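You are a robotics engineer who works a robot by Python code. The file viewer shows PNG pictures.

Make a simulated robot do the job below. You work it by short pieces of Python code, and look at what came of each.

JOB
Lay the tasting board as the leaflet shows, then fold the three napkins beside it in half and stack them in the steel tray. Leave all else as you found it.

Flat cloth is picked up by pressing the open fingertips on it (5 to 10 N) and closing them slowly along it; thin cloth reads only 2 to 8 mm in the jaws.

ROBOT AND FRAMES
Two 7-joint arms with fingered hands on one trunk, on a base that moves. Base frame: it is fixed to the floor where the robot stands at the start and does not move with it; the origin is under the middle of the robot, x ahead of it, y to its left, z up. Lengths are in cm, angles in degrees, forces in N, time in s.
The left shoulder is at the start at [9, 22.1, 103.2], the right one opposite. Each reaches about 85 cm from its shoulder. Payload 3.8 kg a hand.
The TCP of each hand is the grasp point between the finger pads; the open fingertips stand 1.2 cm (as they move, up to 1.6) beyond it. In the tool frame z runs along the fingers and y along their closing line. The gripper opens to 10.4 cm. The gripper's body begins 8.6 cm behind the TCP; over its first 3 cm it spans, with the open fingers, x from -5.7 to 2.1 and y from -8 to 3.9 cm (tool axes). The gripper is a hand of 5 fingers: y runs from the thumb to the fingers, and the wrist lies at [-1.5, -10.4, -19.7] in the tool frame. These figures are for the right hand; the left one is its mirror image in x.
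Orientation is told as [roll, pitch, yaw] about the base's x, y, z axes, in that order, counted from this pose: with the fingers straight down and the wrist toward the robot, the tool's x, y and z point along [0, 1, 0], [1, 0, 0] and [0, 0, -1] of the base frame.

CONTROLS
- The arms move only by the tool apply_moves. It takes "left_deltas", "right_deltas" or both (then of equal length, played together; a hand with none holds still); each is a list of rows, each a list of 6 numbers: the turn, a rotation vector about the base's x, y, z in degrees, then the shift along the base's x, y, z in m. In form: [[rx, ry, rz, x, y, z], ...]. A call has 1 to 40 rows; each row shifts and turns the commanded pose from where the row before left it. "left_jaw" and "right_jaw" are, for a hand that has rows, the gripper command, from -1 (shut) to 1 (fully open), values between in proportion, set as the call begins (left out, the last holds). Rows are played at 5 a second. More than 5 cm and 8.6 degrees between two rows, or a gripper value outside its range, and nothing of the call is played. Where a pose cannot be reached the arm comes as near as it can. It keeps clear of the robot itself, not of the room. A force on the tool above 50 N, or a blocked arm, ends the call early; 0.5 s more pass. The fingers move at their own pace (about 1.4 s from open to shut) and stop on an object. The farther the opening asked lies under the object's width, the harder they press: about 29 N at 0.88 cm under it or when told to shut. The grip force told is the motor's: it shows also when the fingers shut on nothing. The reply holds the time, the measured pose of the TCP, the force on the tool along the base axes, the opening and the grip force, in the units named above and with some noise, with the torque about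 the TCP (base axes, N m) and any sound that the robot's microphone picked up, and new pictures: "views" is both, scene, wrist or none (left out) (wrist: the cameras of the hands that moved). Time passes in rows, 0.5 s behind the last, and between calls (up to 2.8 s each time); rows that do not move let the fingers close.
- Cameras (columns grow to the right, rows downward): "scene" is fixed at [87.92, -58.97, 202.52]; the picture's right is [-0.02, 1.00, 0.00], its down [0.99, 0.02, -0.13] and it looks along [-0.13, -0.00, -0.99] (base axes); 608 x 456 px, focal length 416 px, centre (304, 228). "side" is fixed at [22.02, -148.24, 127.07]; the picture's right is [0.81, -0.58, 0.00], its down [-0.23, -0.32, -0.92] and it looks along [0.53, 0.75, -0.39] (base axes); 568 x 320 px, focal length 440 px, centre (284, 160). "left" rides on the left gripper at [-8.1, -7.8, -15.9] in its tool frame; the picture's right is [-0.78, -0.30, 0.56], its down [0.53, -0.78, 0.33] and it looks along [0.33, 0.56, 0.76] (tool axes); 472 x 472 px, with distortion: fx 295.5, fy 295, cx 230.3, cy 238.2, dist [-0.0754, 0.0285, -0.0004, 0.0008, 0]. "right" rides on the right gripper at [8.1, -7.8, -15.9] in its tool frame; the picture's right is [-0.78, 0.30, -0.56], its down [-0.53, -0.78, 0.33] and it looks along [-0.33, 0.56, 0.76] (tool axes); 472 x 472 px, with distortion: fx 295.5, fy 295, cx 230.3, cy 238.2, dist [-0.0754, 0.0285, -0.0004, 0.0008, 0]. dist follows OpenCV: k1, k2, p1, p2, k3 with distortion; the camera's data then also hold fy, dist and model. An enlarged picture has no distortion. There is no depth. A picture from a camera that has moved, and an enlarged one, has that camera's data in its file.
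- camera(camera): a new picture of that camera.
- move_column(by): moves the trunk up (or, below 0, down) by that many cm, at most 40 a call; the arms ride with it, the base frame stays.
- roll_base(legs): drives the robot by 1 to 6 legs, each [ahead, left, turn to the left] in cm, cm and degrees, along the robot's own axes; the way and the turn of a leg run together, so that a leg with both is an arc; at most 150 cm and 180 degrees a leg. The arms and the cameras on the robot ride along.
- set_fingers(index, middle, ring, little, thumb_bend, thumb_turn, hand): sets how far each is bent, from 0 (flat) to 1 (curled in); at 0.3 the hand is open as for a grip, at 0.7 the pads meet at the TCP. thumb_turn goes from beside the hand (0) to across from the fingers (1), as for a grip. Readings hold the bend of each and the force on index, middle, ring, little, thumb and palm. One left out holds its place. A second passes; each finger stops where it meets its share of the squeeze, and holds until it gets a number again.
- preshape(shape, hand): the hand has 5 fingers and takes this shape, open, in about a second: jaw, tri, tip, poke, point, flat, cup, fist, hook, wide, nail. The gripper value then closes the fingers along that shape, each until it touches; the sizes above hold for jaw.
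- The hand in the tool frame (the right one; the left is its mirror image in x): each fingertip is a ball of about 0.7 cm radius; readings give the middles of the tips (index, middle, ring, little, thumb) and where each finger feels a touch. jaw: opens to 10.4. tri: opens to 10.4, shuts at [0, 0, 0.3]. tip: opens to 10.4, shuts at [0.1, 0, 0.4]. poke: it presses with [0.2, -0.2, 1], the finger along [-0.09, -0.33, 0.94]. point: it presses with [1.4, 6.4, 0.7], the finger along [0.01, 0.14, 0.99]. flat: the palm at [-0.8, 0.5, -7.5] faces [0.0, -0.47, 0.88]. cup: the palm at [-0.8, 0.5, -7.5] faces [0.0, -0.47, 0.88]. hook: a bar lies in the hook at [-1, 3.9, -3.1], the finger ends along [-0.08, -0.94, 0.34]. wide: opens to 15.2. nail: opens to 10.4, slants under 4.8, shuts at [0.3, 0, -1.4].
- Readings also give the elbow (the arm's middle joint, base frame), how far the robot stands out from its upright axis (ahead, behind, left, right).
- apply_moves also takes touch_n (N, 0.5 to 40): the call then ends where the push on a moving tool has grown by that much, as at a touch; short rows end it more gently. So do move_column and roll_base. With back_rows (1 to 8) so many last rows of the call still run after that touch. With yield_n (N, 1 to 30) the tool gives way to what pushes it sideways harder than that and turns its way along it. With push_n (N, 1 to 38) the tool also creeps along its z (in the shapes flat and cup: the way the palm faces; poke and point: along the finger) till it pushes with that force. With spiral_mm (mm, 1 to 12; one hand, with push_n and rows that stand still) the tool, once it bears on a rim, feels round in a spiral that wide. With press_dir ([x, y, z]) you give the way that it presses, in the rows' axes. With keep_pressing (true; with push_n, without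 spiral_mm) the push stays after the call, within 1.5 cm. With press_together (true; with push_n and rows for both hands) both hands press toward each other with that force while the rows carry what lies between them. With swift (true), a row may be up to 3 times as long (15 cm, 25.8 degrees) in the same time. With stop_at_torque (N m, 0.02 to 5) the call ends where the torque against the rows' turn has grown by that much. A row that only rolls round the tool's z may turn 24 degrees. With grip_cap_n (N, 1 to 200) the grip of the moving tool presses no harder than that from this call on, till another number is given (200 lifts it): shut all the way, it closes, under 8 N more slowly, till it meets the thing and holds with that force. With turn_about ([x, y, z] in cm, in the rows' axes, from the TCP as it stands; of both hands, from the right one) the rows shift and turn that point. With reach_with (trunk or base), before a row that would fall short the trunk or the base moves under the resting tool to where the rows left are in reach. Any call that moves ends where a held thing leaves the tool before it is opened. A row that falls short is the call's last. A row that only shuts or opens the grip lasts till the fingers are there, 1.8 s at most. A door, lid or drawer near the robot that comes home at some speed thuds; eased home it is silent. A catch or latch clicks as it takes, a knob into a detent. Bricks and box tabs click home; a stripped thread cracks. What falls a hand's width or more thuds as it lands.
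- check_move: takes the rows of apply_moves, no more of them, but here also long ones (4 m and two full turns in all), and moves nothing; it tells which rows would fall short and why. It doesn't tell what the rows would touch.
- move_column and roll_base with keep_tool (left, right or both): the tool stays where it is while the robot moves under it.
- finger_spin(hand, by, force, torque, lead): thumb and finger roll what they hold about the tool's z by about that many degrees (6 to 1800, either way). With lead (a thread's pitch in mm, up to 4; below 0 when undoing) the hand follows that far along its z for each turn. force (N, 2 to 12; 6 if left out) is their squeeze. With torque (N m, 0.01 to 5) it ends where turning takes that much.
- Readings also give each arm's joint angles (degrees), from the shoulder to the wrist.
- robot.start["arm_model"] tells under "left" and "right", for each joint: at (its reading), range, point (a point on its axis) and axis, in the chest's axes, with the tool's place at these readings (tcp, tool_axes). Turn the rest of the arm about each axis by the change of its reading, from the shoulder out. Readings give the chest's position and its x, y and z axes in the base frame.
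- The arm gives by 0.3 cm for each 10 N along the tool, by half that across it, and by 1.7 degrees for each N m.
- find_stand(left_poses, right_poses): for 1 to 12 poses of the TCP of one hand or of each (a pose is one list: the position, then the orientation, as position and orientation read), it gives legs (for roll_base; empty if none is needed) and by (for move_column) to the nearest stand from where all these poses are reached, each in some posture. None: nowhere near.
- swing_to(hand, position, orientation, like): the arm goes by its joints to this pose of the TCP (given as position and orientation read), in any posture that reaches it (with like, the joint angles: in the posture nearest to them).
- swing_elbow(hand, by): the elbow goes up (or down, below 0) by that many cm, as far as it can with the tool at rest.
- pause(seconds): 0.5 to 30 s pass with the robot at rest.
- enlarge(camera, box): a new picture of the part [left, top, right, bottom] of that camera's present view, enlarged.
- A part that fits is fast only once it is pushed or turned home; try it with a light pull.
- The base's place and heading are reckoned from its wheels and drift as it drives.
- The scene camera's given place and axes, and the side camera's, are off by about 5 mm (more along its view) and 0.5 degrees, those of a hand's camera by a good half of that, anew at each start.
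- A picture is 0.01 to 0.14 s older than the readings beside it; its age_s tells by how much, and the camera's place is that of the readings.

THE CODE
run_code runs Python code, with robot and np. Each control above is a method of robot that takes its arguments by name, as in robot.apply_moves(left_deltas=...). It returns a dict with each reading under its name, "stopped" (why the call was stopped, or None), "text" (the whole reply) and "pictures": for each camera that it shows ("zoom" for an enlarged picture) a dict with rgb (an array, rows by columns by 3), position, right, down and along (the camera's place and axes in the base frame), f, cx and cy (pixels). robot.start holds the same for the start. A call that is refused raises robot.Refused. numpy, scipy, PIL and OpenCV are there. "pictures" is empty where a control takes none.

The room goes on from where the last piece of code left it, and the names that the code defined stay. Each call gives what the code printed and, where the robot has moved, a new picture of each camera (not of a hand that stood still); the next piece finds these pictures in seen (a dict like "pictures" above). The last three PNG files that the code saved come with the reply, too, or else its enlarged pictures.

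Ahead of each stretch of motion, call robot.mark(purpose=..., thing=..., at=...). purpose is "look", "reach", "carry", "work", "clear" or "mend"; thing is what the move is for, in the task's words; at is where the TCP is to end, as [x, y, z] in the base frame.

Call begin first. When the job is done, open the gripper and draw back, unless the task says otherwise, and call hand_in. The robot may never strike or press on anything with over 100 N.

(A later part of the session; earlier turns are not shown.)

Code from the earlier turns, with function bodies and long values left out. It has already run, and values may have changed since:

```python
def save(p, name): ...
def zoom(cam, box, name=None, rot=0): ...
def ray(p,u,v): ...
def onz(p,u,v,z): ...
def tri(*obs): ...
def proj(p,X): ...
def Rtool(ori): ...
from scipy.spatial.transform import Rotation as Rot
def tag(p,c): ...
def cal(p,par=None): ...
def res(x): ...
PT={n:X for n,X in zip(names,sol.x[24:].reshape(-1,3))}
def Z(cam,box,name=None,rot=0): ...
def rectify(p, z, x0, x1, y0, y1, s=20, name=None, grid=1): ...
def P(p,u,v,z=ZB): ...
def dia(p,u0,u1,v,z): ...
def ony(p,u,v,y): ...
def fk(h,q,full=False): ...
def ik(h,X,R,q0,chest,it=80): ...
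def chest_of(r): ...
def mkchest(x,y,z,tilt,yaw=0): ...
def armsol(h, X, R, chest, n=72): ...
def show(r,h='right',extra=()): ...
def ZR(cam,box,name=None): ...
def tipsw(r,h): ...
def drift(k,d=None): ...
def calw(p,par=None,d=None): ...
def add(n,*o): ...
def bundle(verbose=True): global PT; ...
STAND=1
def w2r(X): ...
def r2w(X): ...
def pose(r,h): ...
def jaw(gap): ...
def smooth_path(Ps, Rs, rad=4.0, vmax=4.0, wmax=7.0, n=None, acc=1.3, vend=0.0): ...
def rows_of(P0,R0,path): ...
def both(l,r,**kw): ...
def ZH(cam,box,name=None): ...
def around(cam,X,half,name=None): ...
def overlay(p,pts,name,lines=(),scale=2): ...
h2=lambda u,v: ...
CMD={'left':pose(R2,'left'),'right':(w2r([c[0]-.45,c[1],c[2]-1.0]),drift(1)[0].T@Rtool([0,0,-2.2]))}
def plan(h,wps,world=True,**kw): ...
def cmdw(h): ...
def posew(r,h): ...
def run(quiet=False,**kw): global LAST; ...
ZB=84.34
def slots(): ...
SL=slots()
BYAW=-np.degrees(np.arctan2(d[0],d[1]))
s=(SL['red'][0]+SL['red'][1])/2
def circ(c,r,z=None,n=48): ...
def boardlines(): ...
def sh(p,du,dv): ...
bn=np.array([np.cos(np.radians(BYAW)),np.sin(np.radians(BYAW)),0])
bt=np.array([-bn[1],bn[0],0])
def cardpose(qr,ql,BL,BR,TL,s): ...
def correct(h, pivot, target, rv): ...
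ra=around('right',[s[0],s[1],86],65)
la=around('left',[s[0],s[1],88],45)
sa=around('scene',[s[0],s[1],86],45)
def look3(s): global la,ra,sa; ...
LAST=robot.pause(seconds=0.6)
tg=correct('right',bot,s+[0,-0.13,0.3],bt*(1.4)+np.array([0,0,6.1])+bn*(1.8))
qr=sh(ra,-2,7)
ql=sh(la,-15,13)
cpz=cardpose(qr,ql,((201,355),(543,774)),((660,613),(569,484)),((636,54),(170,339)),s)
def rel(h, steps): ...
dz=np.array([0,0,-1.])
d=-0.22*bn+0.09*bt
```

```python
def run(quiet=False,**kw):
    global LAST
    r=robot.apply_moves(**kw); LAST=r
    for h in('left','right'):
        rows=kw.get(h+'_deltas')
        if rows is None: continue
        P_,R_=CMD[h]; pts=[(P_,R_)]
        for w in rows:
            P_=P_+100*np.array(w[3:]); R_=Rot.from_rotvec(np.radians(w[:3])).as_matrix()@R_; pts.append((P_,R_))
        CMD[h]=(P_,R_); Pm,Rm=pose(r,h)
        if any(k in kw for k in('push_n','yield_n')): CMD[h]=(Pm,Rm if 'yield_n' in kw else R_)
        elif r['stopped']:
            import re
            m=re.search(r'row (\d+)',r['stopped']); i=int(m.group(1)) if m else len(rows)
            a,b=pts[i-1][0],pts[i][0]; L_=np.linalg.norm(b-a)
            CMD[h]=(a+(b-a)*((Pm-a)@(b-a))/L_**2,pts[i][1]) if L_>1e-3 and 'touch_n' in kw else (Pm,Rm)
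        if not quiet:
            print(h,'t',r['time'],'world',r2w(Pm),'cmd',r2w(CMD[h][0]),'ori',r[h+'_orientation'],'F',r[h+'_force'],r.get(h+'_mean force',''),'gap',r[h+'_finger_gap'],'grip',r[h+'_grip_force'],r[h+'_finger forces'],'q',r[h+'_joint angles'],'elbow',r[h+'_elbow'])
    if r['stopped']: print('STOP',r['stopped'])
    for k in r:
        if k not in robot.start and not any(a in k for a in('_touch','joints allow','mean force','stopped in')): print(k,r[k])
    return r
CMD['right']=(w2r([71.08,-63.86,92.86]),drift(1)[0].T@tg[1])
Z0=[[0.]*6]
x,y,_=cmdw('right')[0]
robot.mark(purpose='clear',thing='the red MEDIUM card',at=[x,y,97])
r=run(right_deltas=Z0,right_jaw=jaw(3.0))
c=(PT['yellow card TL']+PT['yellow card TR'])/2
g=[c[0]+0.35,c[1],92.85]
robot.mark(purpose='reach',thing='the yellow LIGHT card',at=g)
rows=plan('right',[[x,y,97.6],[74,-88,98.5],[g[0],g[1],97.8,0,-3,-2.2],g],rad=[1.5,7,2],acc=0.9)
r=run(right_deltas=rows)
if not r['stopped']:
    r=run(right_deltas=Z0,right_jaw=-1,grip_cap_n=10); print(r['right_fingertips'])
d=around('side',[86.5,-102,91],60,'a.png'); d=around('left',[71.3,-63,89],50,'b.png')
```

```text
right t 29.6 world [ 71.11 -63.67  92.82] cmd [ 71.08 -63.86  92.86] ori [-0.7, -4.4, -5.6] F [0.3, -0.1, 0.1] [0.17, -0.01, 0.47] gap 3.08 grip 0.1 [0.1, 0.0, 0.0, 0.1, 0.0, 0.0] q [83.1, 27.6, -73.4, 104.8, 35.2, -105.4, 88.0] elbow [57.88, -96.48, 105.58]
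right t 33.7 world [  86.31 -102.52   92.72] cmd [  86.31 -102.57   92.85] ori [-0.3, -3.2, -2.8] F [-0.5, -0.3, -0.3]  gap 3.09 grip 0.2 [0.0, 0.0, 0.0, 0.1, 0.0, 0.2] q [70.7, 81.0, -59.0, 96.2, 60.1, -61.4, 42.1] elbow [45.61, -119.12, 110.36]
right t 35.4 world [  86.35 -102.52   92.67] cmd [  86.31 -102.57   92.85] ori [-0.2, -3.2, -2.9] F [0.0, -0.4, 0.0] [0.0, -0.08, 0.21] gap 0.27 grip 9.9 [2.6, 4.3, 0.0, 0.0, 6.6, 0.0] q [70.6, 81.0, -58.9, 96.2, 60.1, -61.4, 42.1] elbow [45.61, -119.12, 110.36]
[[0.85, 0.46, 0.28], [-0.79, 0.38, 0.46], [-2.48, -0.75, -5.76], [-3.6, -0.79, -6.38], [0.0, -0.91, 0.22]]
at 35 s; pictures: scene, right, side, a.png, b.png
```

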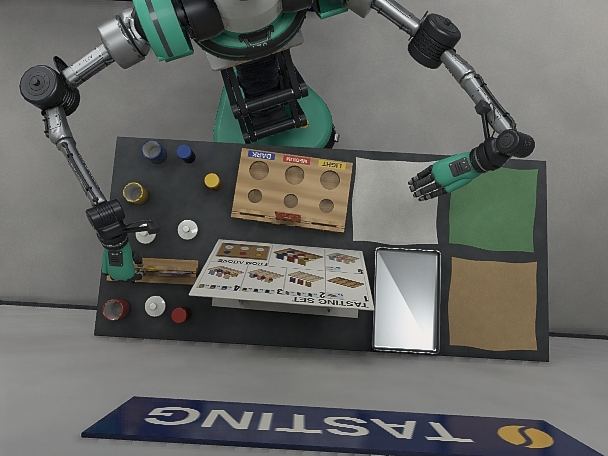

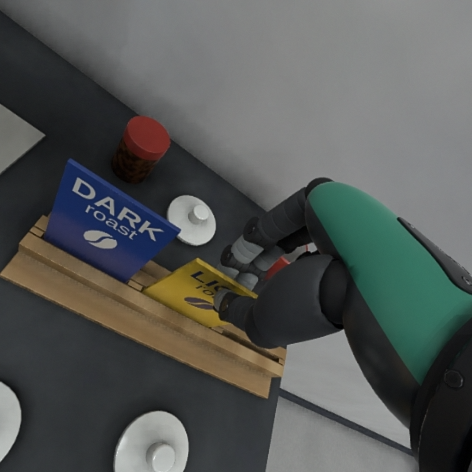

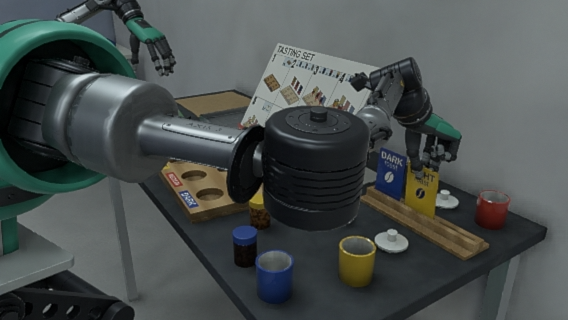

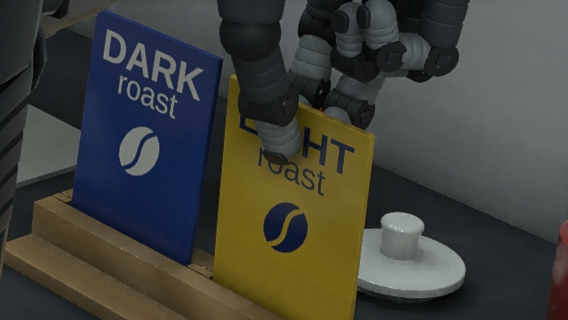

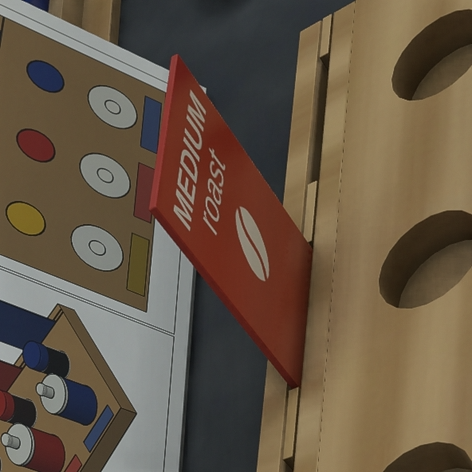

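```python
s=(SL['yellow'][0]+SL['yellow'][1])/2
robot.mark(purpose='carry',thing='the yellow LIGHT card',at=[s[0],s[1],95.3])
x,y,_=cmdw('right')[0]
rows=plan('right',[[x,y,97.0],[75,-97,98],[66,-72,98,0,-2,BYAW],[67,-55,97.5],[s[0]+0.1,s[1]-0.1,95.3,0,-1.5,BYAW]],rad=[1.5,6,6,3],acc=0.8)
ck=robot.check_move(right_deltas=rows)['text']; print(len(rows),ck)
if ck.startswith('every'):
    r=run(right_deltas=rows); print(r['right_fingertips']); look3(s)
```

```text
22 every row is in reach
right fingertips at the last pose, as now bent (base frame): [[73.4, -53.0, 94.9], [73.1, -54.6, 94.8], [71.6, -56.0, 101.0], [71.4, -57.1, 101.6], [71.9, -53.6, 95.0]]
right t 40.3 world [ 72.5  -53.55  95.2 ] cmd [ 72.55 -53.5   95.3 ] ori [-0.4, -1.9, -7.5] F [-0.3, 0.9, -0.4]  gap 0.02 grip 10.1 [3.4, 4.2, 0.2, 0.1, 7.6, 0.1] q [101.7, 8.7, -89.2, 77.7, 53.0, -95.3, 93.5] elbow [57.68, -86.34, 113.47]
[[0.78, 0.49, 0.42], [-0.85, 0.42, 0.41], [-2.51, -0.39, -6.48], [-3.68, -0.57, -7.01], [0.0, -0.91, 0.22]]
at 40 s; pictures: scene, right, side, a.png, b.png, c.png
```

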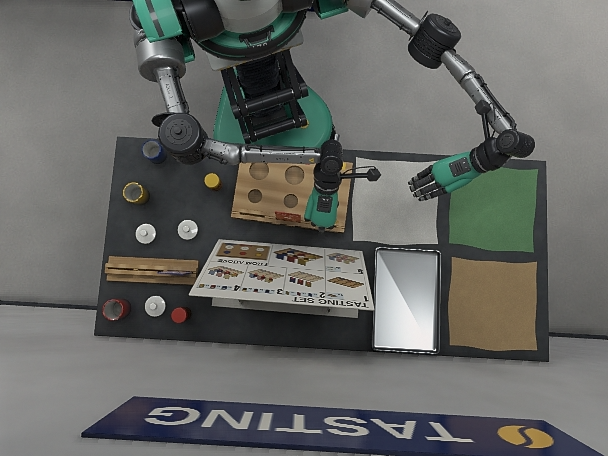

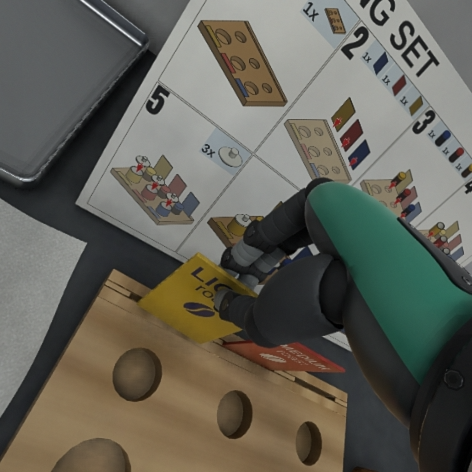

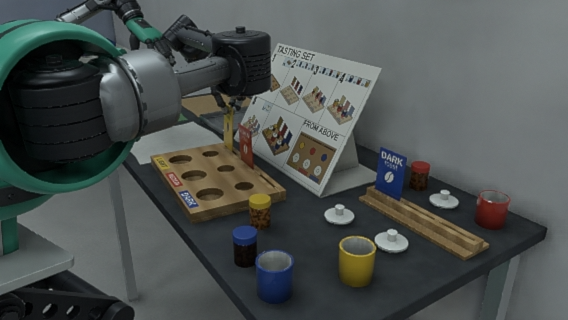

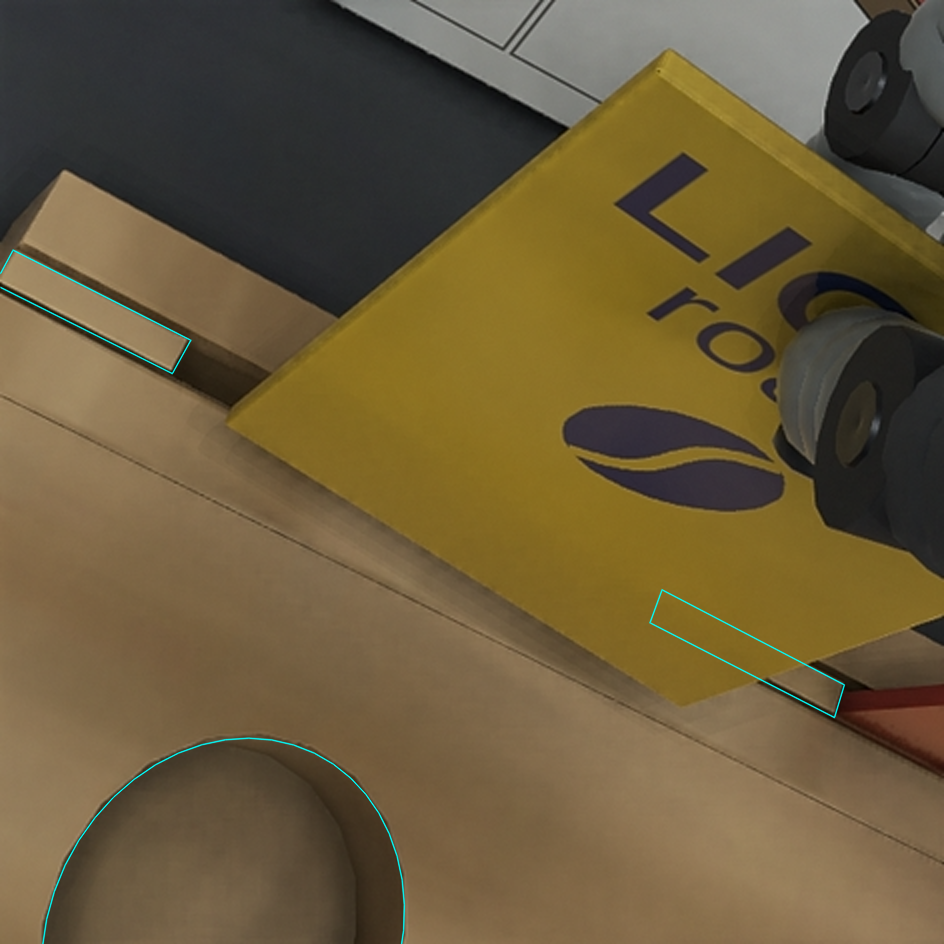

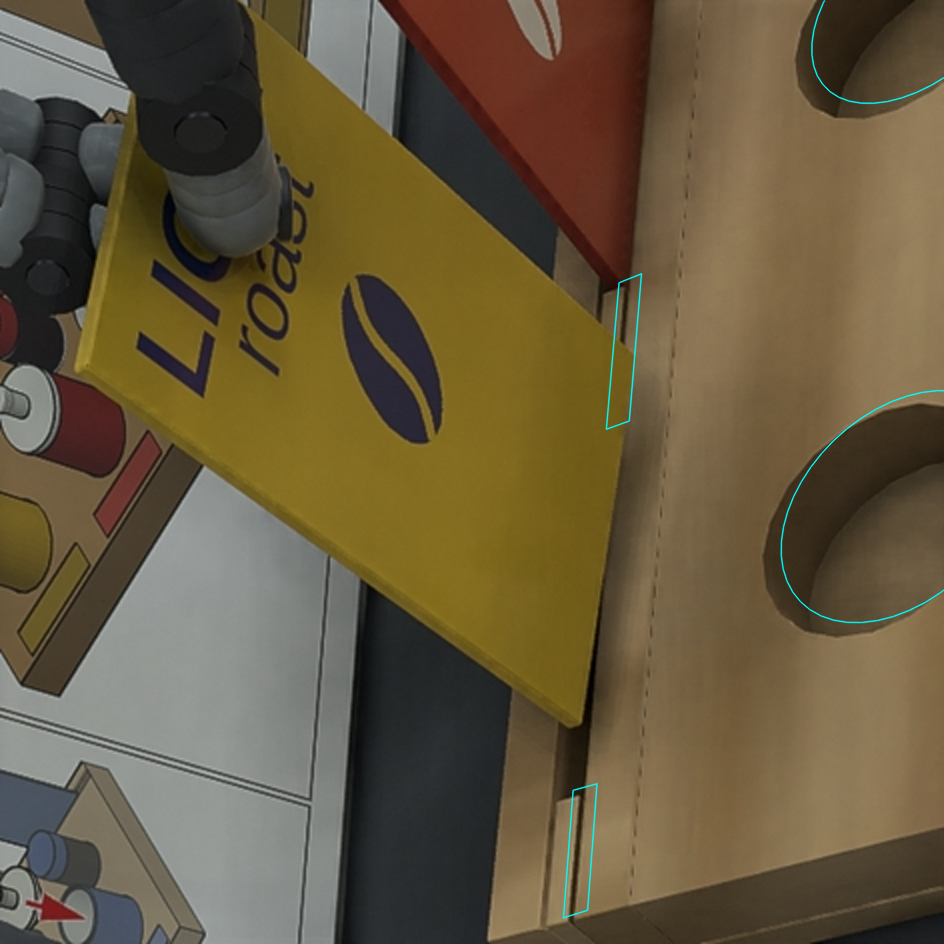

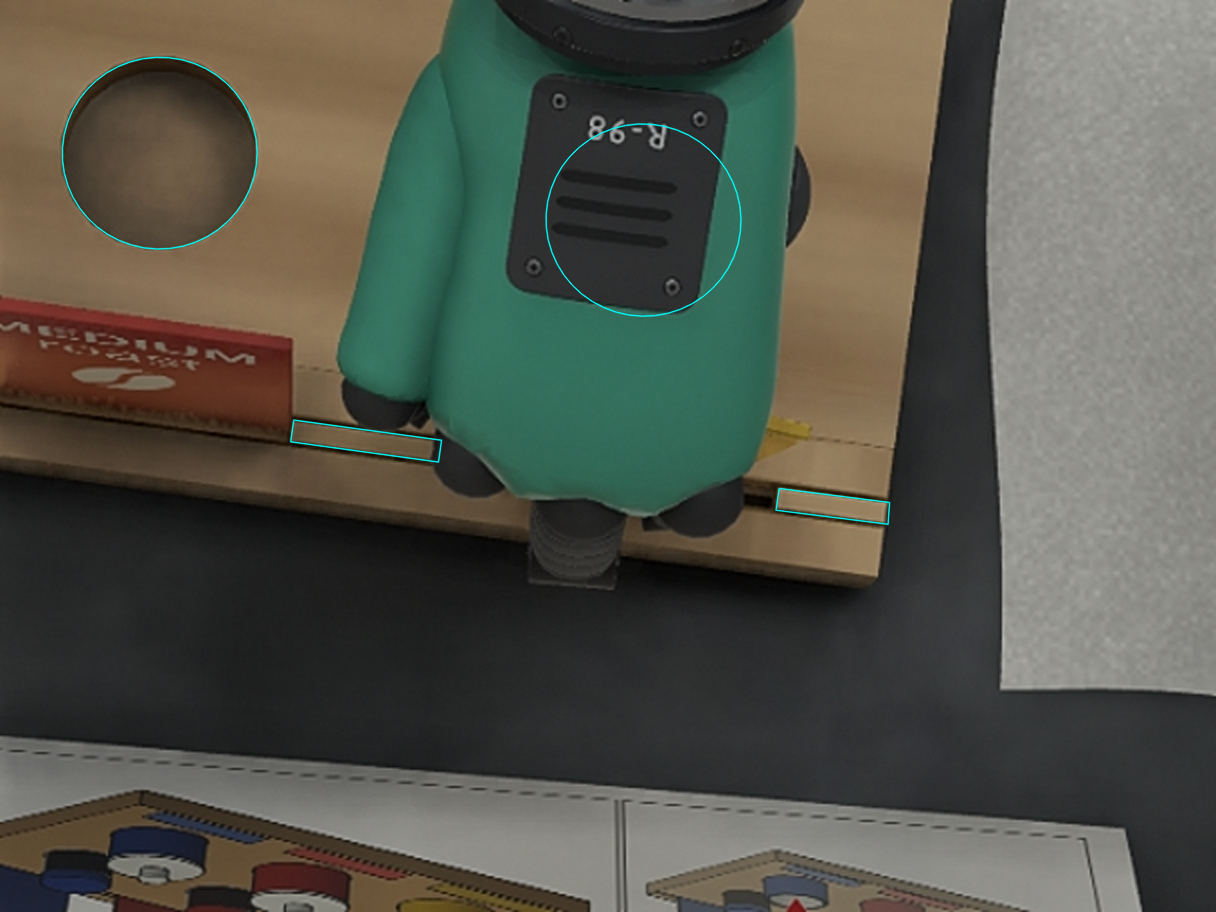

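```python
qr=sh(ra,0,-2); ql=sh(la,-17,12)
cpz=cardpose(qr,ql,((227,424),(581,725)),((682,707),(637,354)),((660,70),(91,371)),s)
X=onz(calw(sa),*h2(809,440),cpz['TL'][2]); print('scene TL',np.array([(X-s)@bn-0.15,(X-s)@bt]))
def cardfix(cpz,s,tln=None):
    f=lambda X:np.array([(X-s)@bn+0.15,(X-s)@bt,X[2]-ZB])
    BL,BR,TL=f(cpz['BL']),f(cpz['BR']),f(cpz['TL'])
    if tln is not None: TL[:2]=(TL[:2]+tln)/2
    b=(BL+BR)/2
    yaw=np.degrees((BL[0]-BR[0])/7); tilt=-np.degrees((TL[0]-BL[0])/10.8)
    roll=0.3*np.degrees(-(BL[2]-BR[2])/7)+0.7*np.degrees((TL[1]-BL[1])/10.8)
    print('bottom',b,'yaw',yaw,'tilt',tilt,'roll',roll)
    return s+bn*b[0]+bt*b[1]+[0,0,b[2]], bt*tilt+bn*roll+[0,0,yaw]
bot,rv=cardfix(cpz,s,np.array([(X-s)@bn-0.15,(X-s)@bt]))
```

```text
BL [ 72.07 -50.42  85.17] [0.01, 0.01] in slot axes [-0.58  2.91  0.83]
BR [ 70.58 -57.22  85.48] [0.03, 0.03] in slot axes [-1.26 -4.01  1.14]
TL [ 73.15 -50.24  95.9 ] [0.02, 0.02] in slot axes [ 0.48  3.22 11.56]
w 6.962524694632341 h 10.785065431231478
scene TL [0.22 3.38]
bottom [-0.92 -0.55  0.98] yaw 5.600091184625043 tilt -4.934065419934898 roll 2.1915775938766675
at 40 s; pictures: none, as the robot has not moved
```

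```python
tg=correct('right',bot,s+[0,0,0.4],rv)
r=run(right_deltas=plan('right',[tg],vmax=1.0,wmax=2.5,acc=0.5)); print(r['right_fingertips'])
look3(s)
```

```text
right t 41.7 world [ 72.54 -53.19  94.53] cmd [ 72.57 -53.33  94.67] ori [1.3, -7.1, -2.1] F [-0.1, 0.4, -0.1]  gap 0.11 grip 10.1 [4.0, 4.2, 0.1, 0.0, 8.2, 0.1] q [101.9, 11.6, -92.4, 84.1, 48.4, -90.5, 94.8] elbow [58.24, -87.72, 113.7]
[[0.78, 0.49, 0.42], [-0.85, 0.42, 0.41], [-2.51, -0.39, -6.48], [-3.68, -0.57, -7.01], [0.0, -0.91, 0.22]]
at 42 s; pictures: scene, right, side, a.png, b.png, c.png
```

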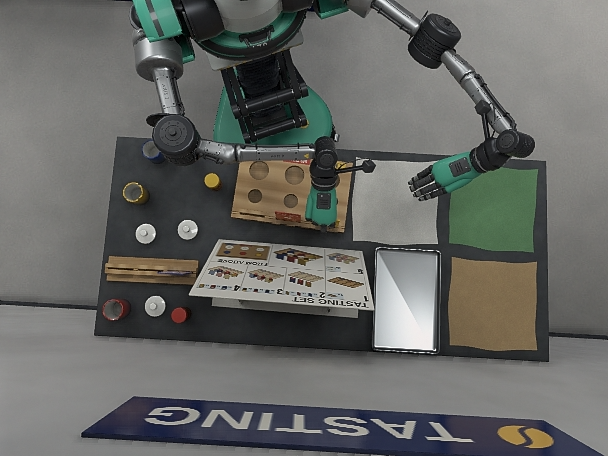

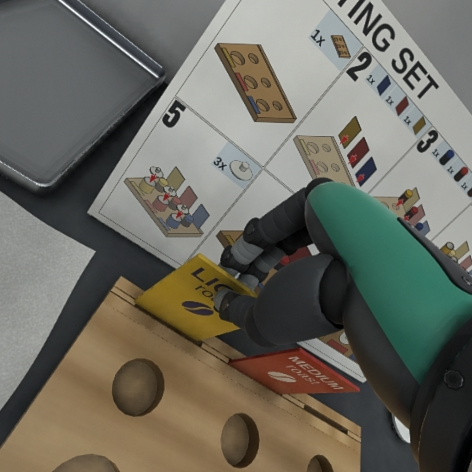

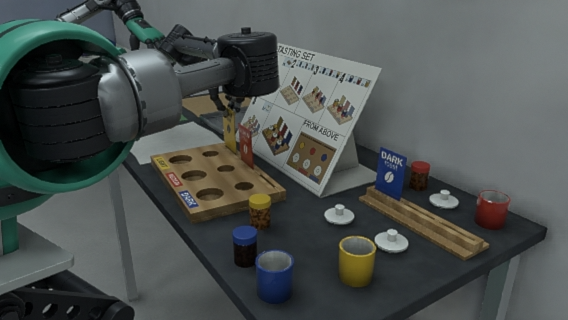

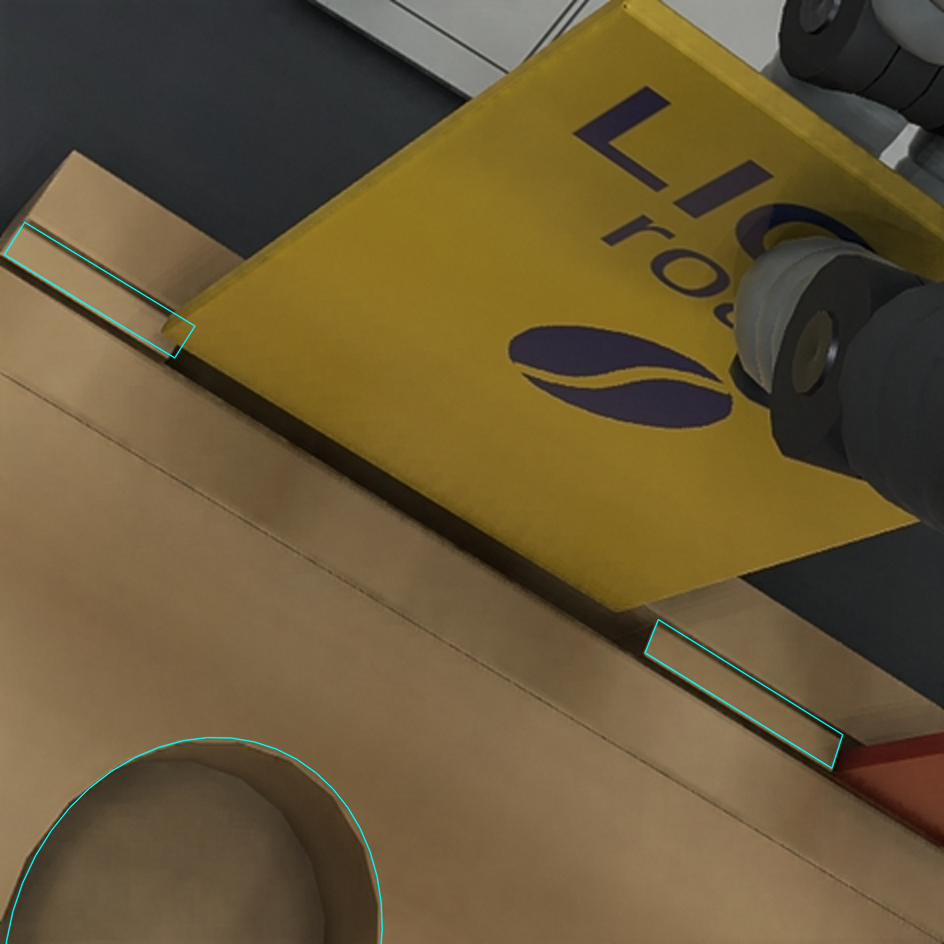

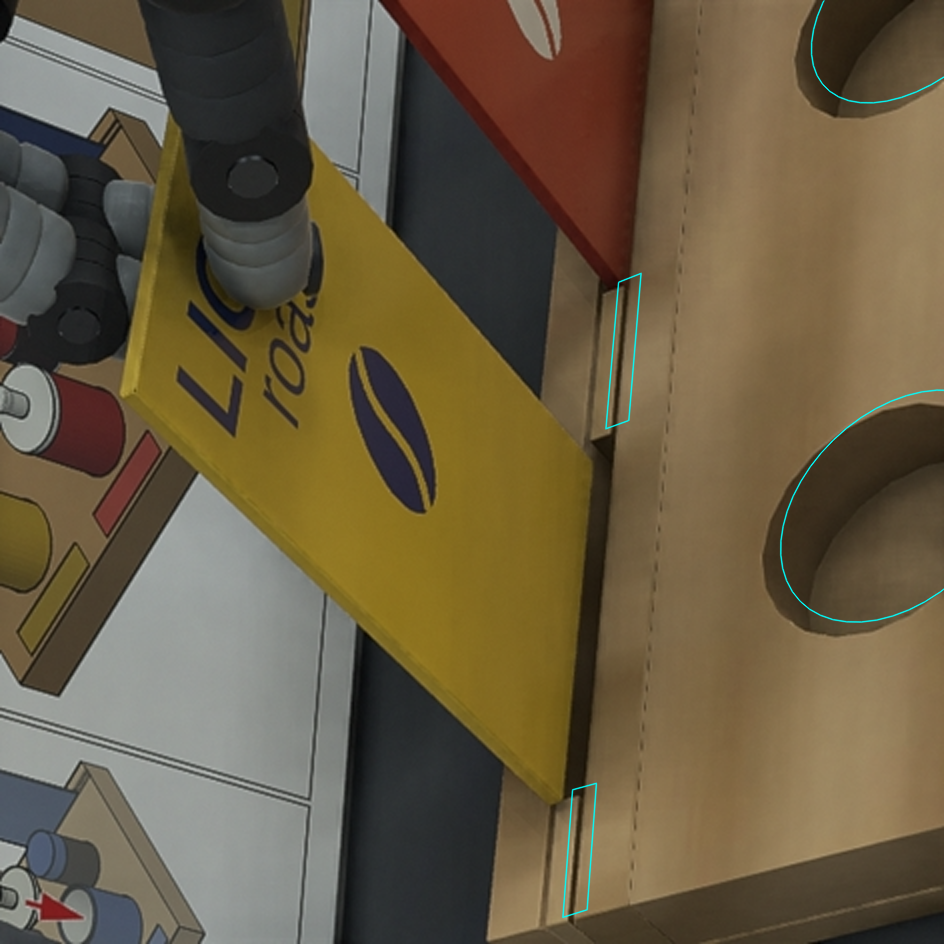

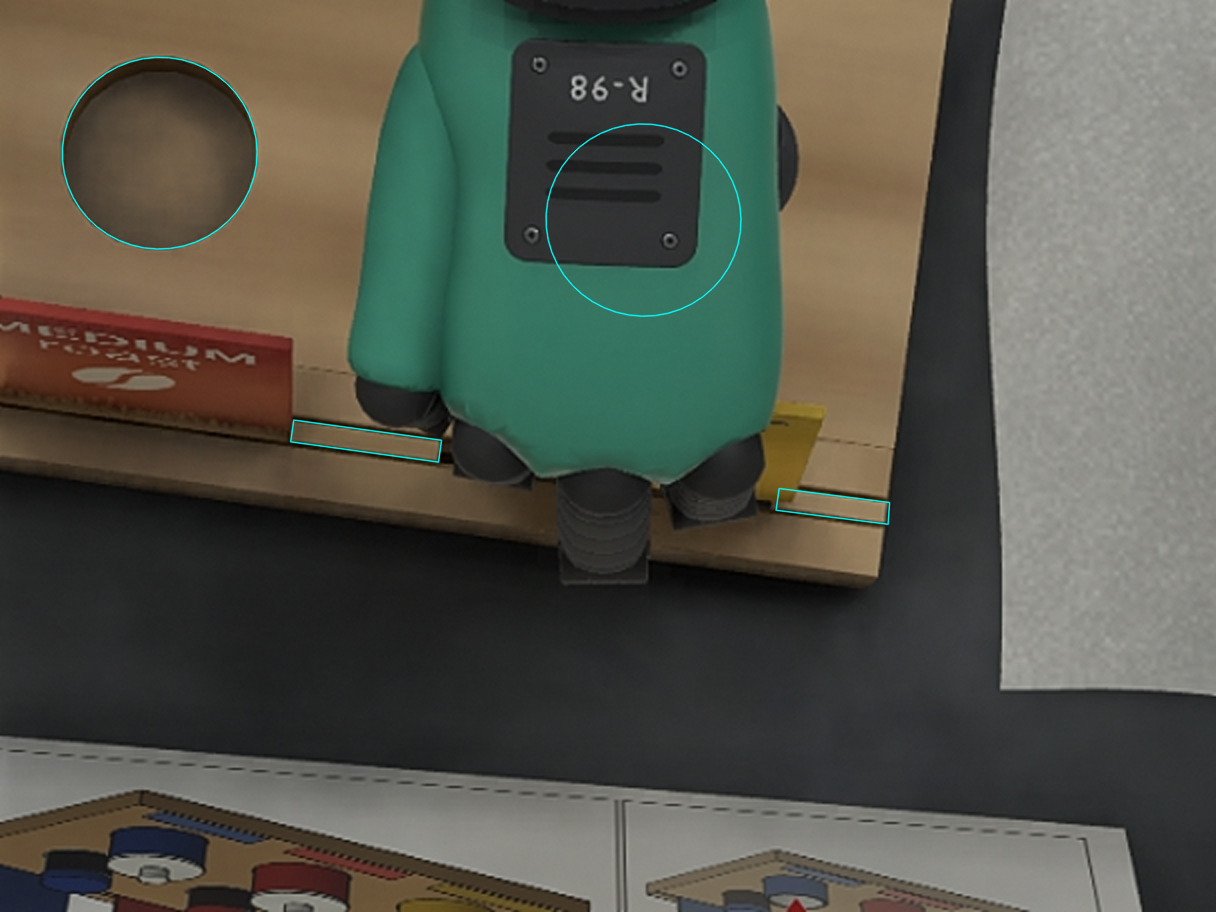

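```python
qr=sh(ra,-3,3); ql=sh(la,-17,12)
cpz=cardpose(qr,ql,((161,331),(564,802)),((618,612),(592,461)),((625,7),(135,391)),s)
X=onz(calw(sa),*h2(823,419),cpz['TL'][2]); print('scene TL',np.array([(X-s)@bn-0.15,(X-s)@bt]))
Y=onz(calw(sa),*h2(793,502),cpz['BL'][2]); print('scene BL',np.array([(Y-s)@bn-0.15,(Y-s)@bt]))
bot,rv=cardfix(cpz,s,np.array([(X-s)@bn-0.15,(X-s)@bt]))
```

```text
BL [ 72.75 -49.42  84.71] [0.03, 0.03] in slot axes [-0.02  3.99  0.37]
BR [ 72.12 -56.44  84.47] [0.0, 0.0] in slot axes [ 0.17 -3.05  0.13]
TL [ 72.61 -49.81  95.61] [0.04, 0.04] in slot axes [-0.11  3.58 11.27]
w 7.045989568496062 h 10.904777778739827
scene TL [-0.27  3.62]
scene BL [-0.07  3.97]
bottom [0.08 0.47 0.25] yaw -1.5610149565065203 tilt 0.9193713223504506 roll -2.038156044133902
at 42 s; pictures: none, as the robot has not moved
```

```python
def nudge(h,pivot,target,rv):
    Pc,Rc=cmdw(h); dR=Rot.from_rotvec(np.radians(rv)).as_matrix(); Pm,Rm=posew(LAST,h)
    return (Pc+np.array(target)+dR@(Pm-np.array(pivot))-Pm,dR@Rc)
tg=nudge('right',bot,s+[0,0,0.22],rv*np.array([.75,.7,1]))
r=run(right_deltas=plan('right',[tg],vmax=1.0,wmax=2.5,acc=0.5)); print(r['right_fingertips'])
look3(s)
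```

```text
right t 42.6 world [ 72.58 -53.5   94.56] cmd [ 72.57 -53.54  94.65] ori [0.0, -6.6, -3.7] F [-1.0, -0.1, -0.2]  gap 0.11 grip 10.1 [4.0, 4.3, 0.0, 0.0, 8.2, 0.0] q [102.1, 10.6, -92.3, 82.6, 49.3, -92.5, 94.7] elbow [57.91, -87.5, 113.73]
[[0.78, 0.49, 0.42], [-0.85, 0.42, 0.41], [-2.51, -0.39, -6.48], [-3.68, -0.57, -7.01], [0.0, -0.91, 0.22]]
at 43 s; pictures: scene, right, side, a.png, b.png, c.png
```

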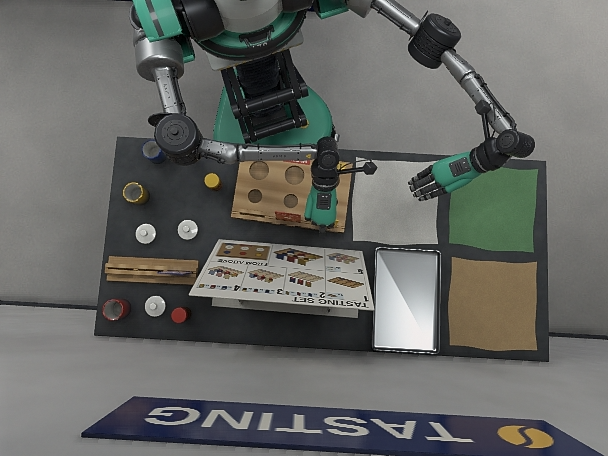

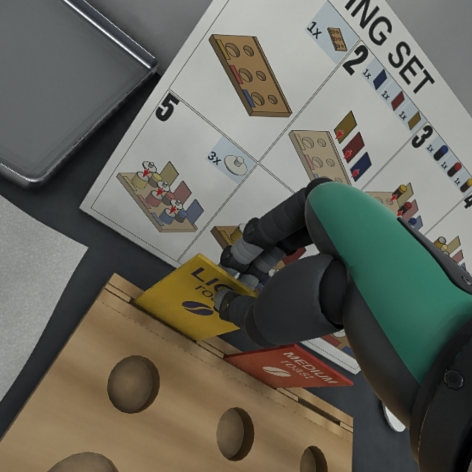

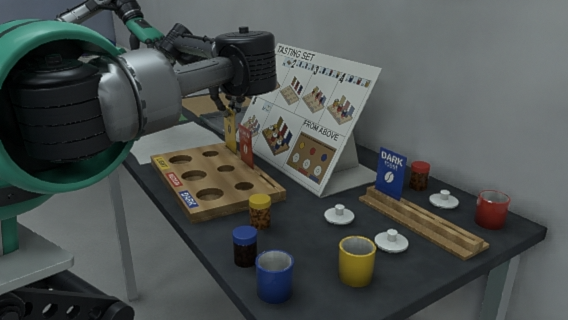

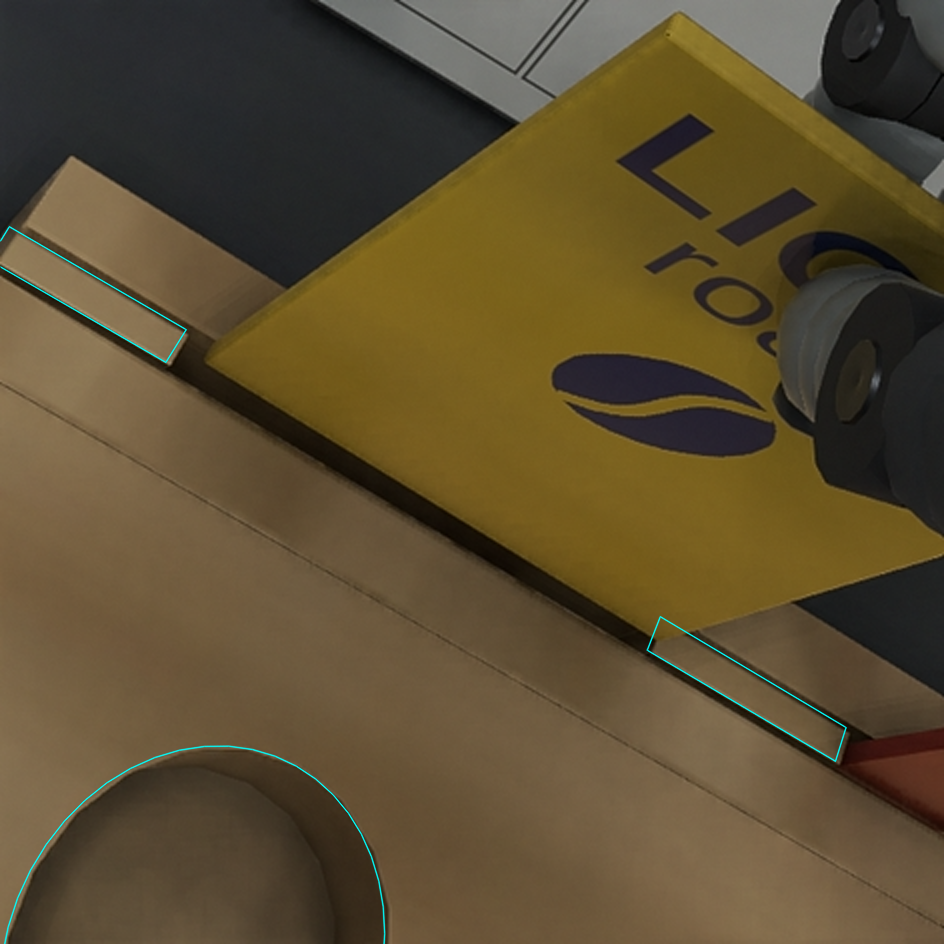

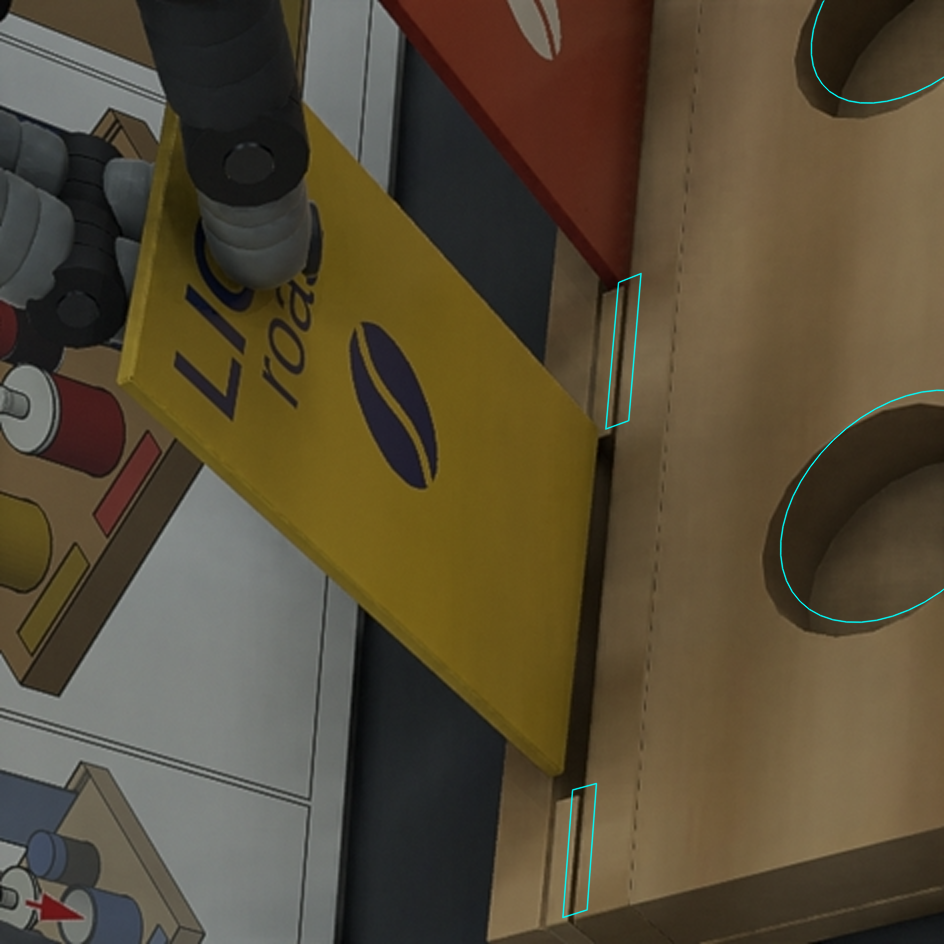

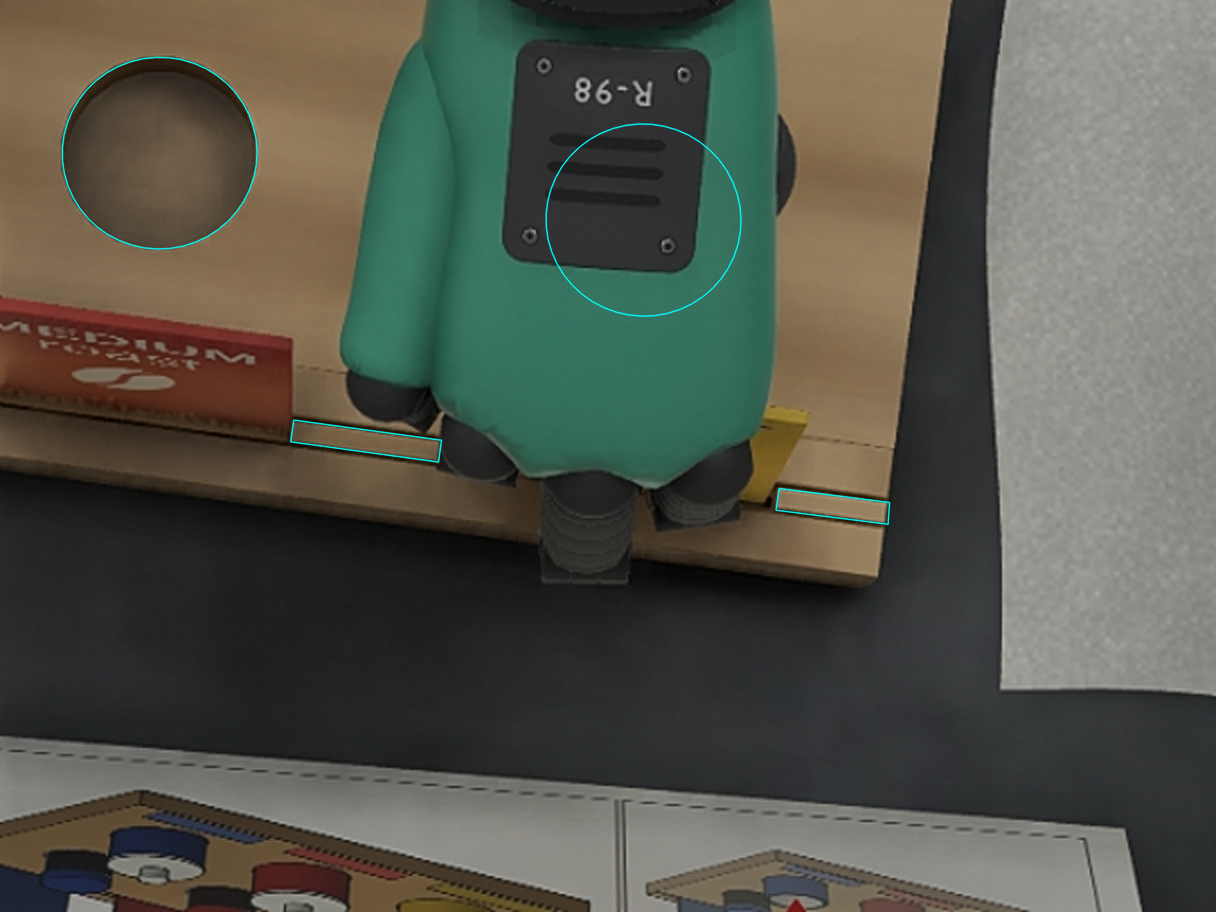

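```python
qr=sh(ra,3,4); ql=sh(la,-17,12)
cpz=cardpose(qr,ql,((206,362),(564,773)),((657,641),(598,432)),((667,35),(132,379)),s)
Y=onz(calw(sa),*h2(765,502),cpz['BL'][2]); print('scene BL',np.array([(Y-s)@bn-0.15,(Y-s)@bt]))
bot,rv=cardfix(cpz,s)
d=s-bot; d[2]=0; print(d)
if np.linalg.norm(d)<0.3 and abs(rv[2])<1.2:
    r=run(right_deltas=rel('right',[d,dz*.15,dz*.2,dz*.25,dz*.3,dz*.3,dz*.3,dz*.3,dz*.2,dz*.15,dz*.15]),touch_n=3)
    la=around('left',[s[0],s[1],88],48,'a.png')
```

```text
BL [ 72.79 -50.1   84.58] [0.0, 0.0] in slot axes [0.1  3.32 0.24]
BR [ 71.92 -56.96  84.52] [0.02, 0.02] in slot axes [ 0.04 -3.59  0.18]
TL [ 72.74 -50.19  95.49] [0.0, 0.0] in slot axes [ 0.06  3.22 11.15]
w 6.915342096701066 h 10.906490274768416
scene BL [-0.01  3.39]
bottom [ 0.07 -0.14  0.21] yaw 0.45658646104118283 tilt 0.20375295712976504 roll -0.5463994594652442
[-0.05  0.14  0.  ]
right t 45.5 world [ 72.58 -53.32  92.56] cmd [ 72.52 -53.4   92.56] ori [0.0, -6.6, -3.7] F [0.6, 0.3, 1.6]  gap 0.0 grip 9.6 [3.4, 5.1, 0.2, 0.0, 8.5, 0.0] q [100.1, 10.0, -93.1, 82.0, 47.6, -91.5, 95.7] elbow [58.01, -87.03, 112.66]
STOP stopped in row 11 (right hand): the force on the tool changed by as much as was asked; the commanded pose now lies on the row's line, as far along as the tool got
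at 45 s; pictures: scene, right, side, a.png
```

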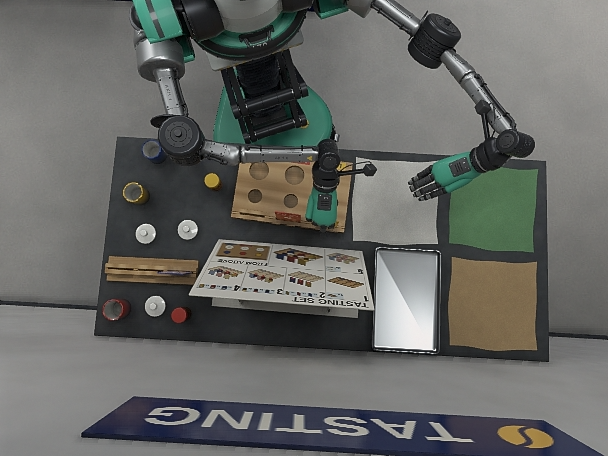

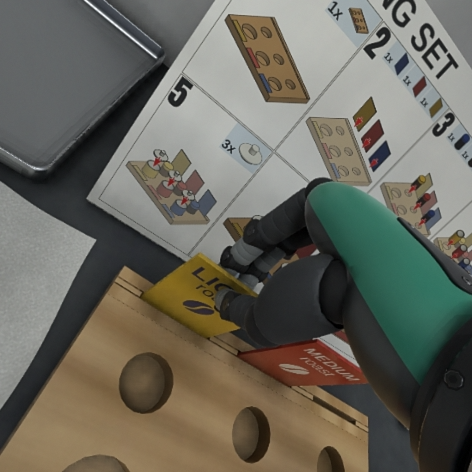

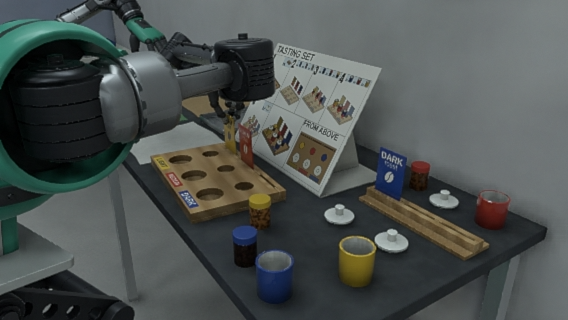

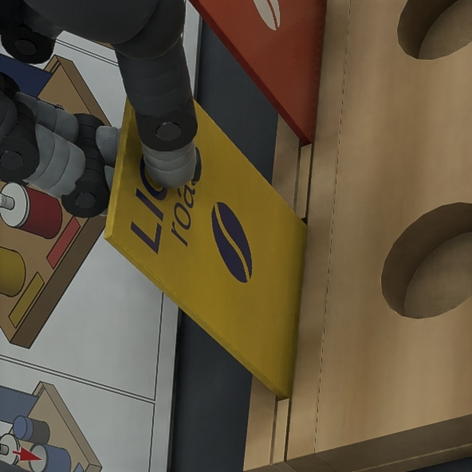

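```python
x,y,_=cmdw('right')[0]
robot.mark(purpose='clear',thing='the yellow LIGHT card',at=[x,y,97])
r=run(right_deltas=Z0,right_jaw=jaw(3.0))
c=(PT['blue card TL']+PT['blue card TR'])/2
g=[c[0]-0.3,c[1],92.9]
robot.mark(purpose='reach',thing='the blue DARK card',at=g)
rows=plan('right',[[x,y,97.8],[73,-92,98.5],[g[0],g[1],97.8,0,-4,-2.2],g],rad=[1.5,7,2],acc=0.9)
r=run(right_deltas=rows)
assert not r['stopped']
r=run(right_deltas=Z0,right_jaw=-1,grip_cap_n=10); print(r['right_fingertips'])
assert r['right_finger forces'][4]>4 and r['right_finger_gap']<0.6
s=(SL['blue'][0]+SL['blue'][1])/2
robot.mark(purpose='carry',thing='the blue DARK card',at=[s[0],s[1],95.3])
x,y,_=cmdw('right')[0]
rows=plan('right',[[x,y,97.0],[72,-92,98],[s[0],s[1]-0.1,96.8,0,-6,BYAW+2],[s[0],s[1]-0.1,95.2]],rad=[1.5,6,1],acc=0.8)
r=run(right_deltas=rows); print(r['right_fingertips']); look3(s)
```

```text
right t 47.1 world [ 72.5  -53.3   92.56] cmd [ 72.52 -53.4   92.56] ori [0.0, -6.6, -3.7] F [-0.2, -0.2, -0.8] [-0.05, -0.18, 0.59] gap 2.93 grip 0.0 [0.0, 0.1, 0.0, 0.1, 0.1, 0.1] q [100.1, 10.0, -93.2, 82.0, 47.6, -91.5, 95.7] elbow [58.22, -86.85, 112.53]
right t 51.6 world [ 87.2  -94.03  92.72] cmd [ 87.18 -94.12  92.9 ] ori [-0.2, -4.2, -2.9] F [0.0, 0.8, 0.4]  gap 2.88 grip 0.0 [0.0, 0.0, 0.1, 0.0, 0.1, 0.0] q [98.6, 72.1, -90.3, 97.2, 56.4, -62.8, 56.0] elbow [49.73, -115.91, 112.37]
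right t 53.1 world [ 87.09 -94.01  92.82] cmd [ 87.18 -94.12  92.9 ] ori [-0.2, -4.2, -2.9] F [-1.0, 0.4, 0.1] [-0.12, 0.02, -0.02] gap 0.0 grip 9.9 [2.7, 2.7, 0.0, 0.0, 5.5, 0.1] q [98.5, 72.2, -90.3, 97.4, 56.3, -62.8, 56.1] elbow [49.73, -115.91, 112.37]
[[0.95, 0.81, 0.37], [-0.86, 0.81, 0.37], [-2.52, -0.65, -5.64], [-3.66, -0.75, -6.24], [-0.09, -0.55, 0.21]]
right t 56.5 world [ 69.89 -74.4   95.18] cmd [ 70.02 -74.37  95.2 ] ori [-0.1, -6.0, -5.6] F [-0.1, 0.1, 0.0]  gap 0.0 grip 10.5 [4.6, 4.6, 0.0, 0.1, 9.3, 0.1] q [101.4, 51.6, -89.9, 124.7, 49.2, -96.1, 95.5] elbow [55.99, -107.76, 113.53]
[[0.78, 0.67, 0.39], [-0.92, 0.67, 0.33], [-2.42, -0.37, -6.53], [-3.67, -0.47, -7.15], [-0.09, -0.55, 0.21]]
at 57 s; pictures: scene, right, side, a.png, b.png, c.png
```

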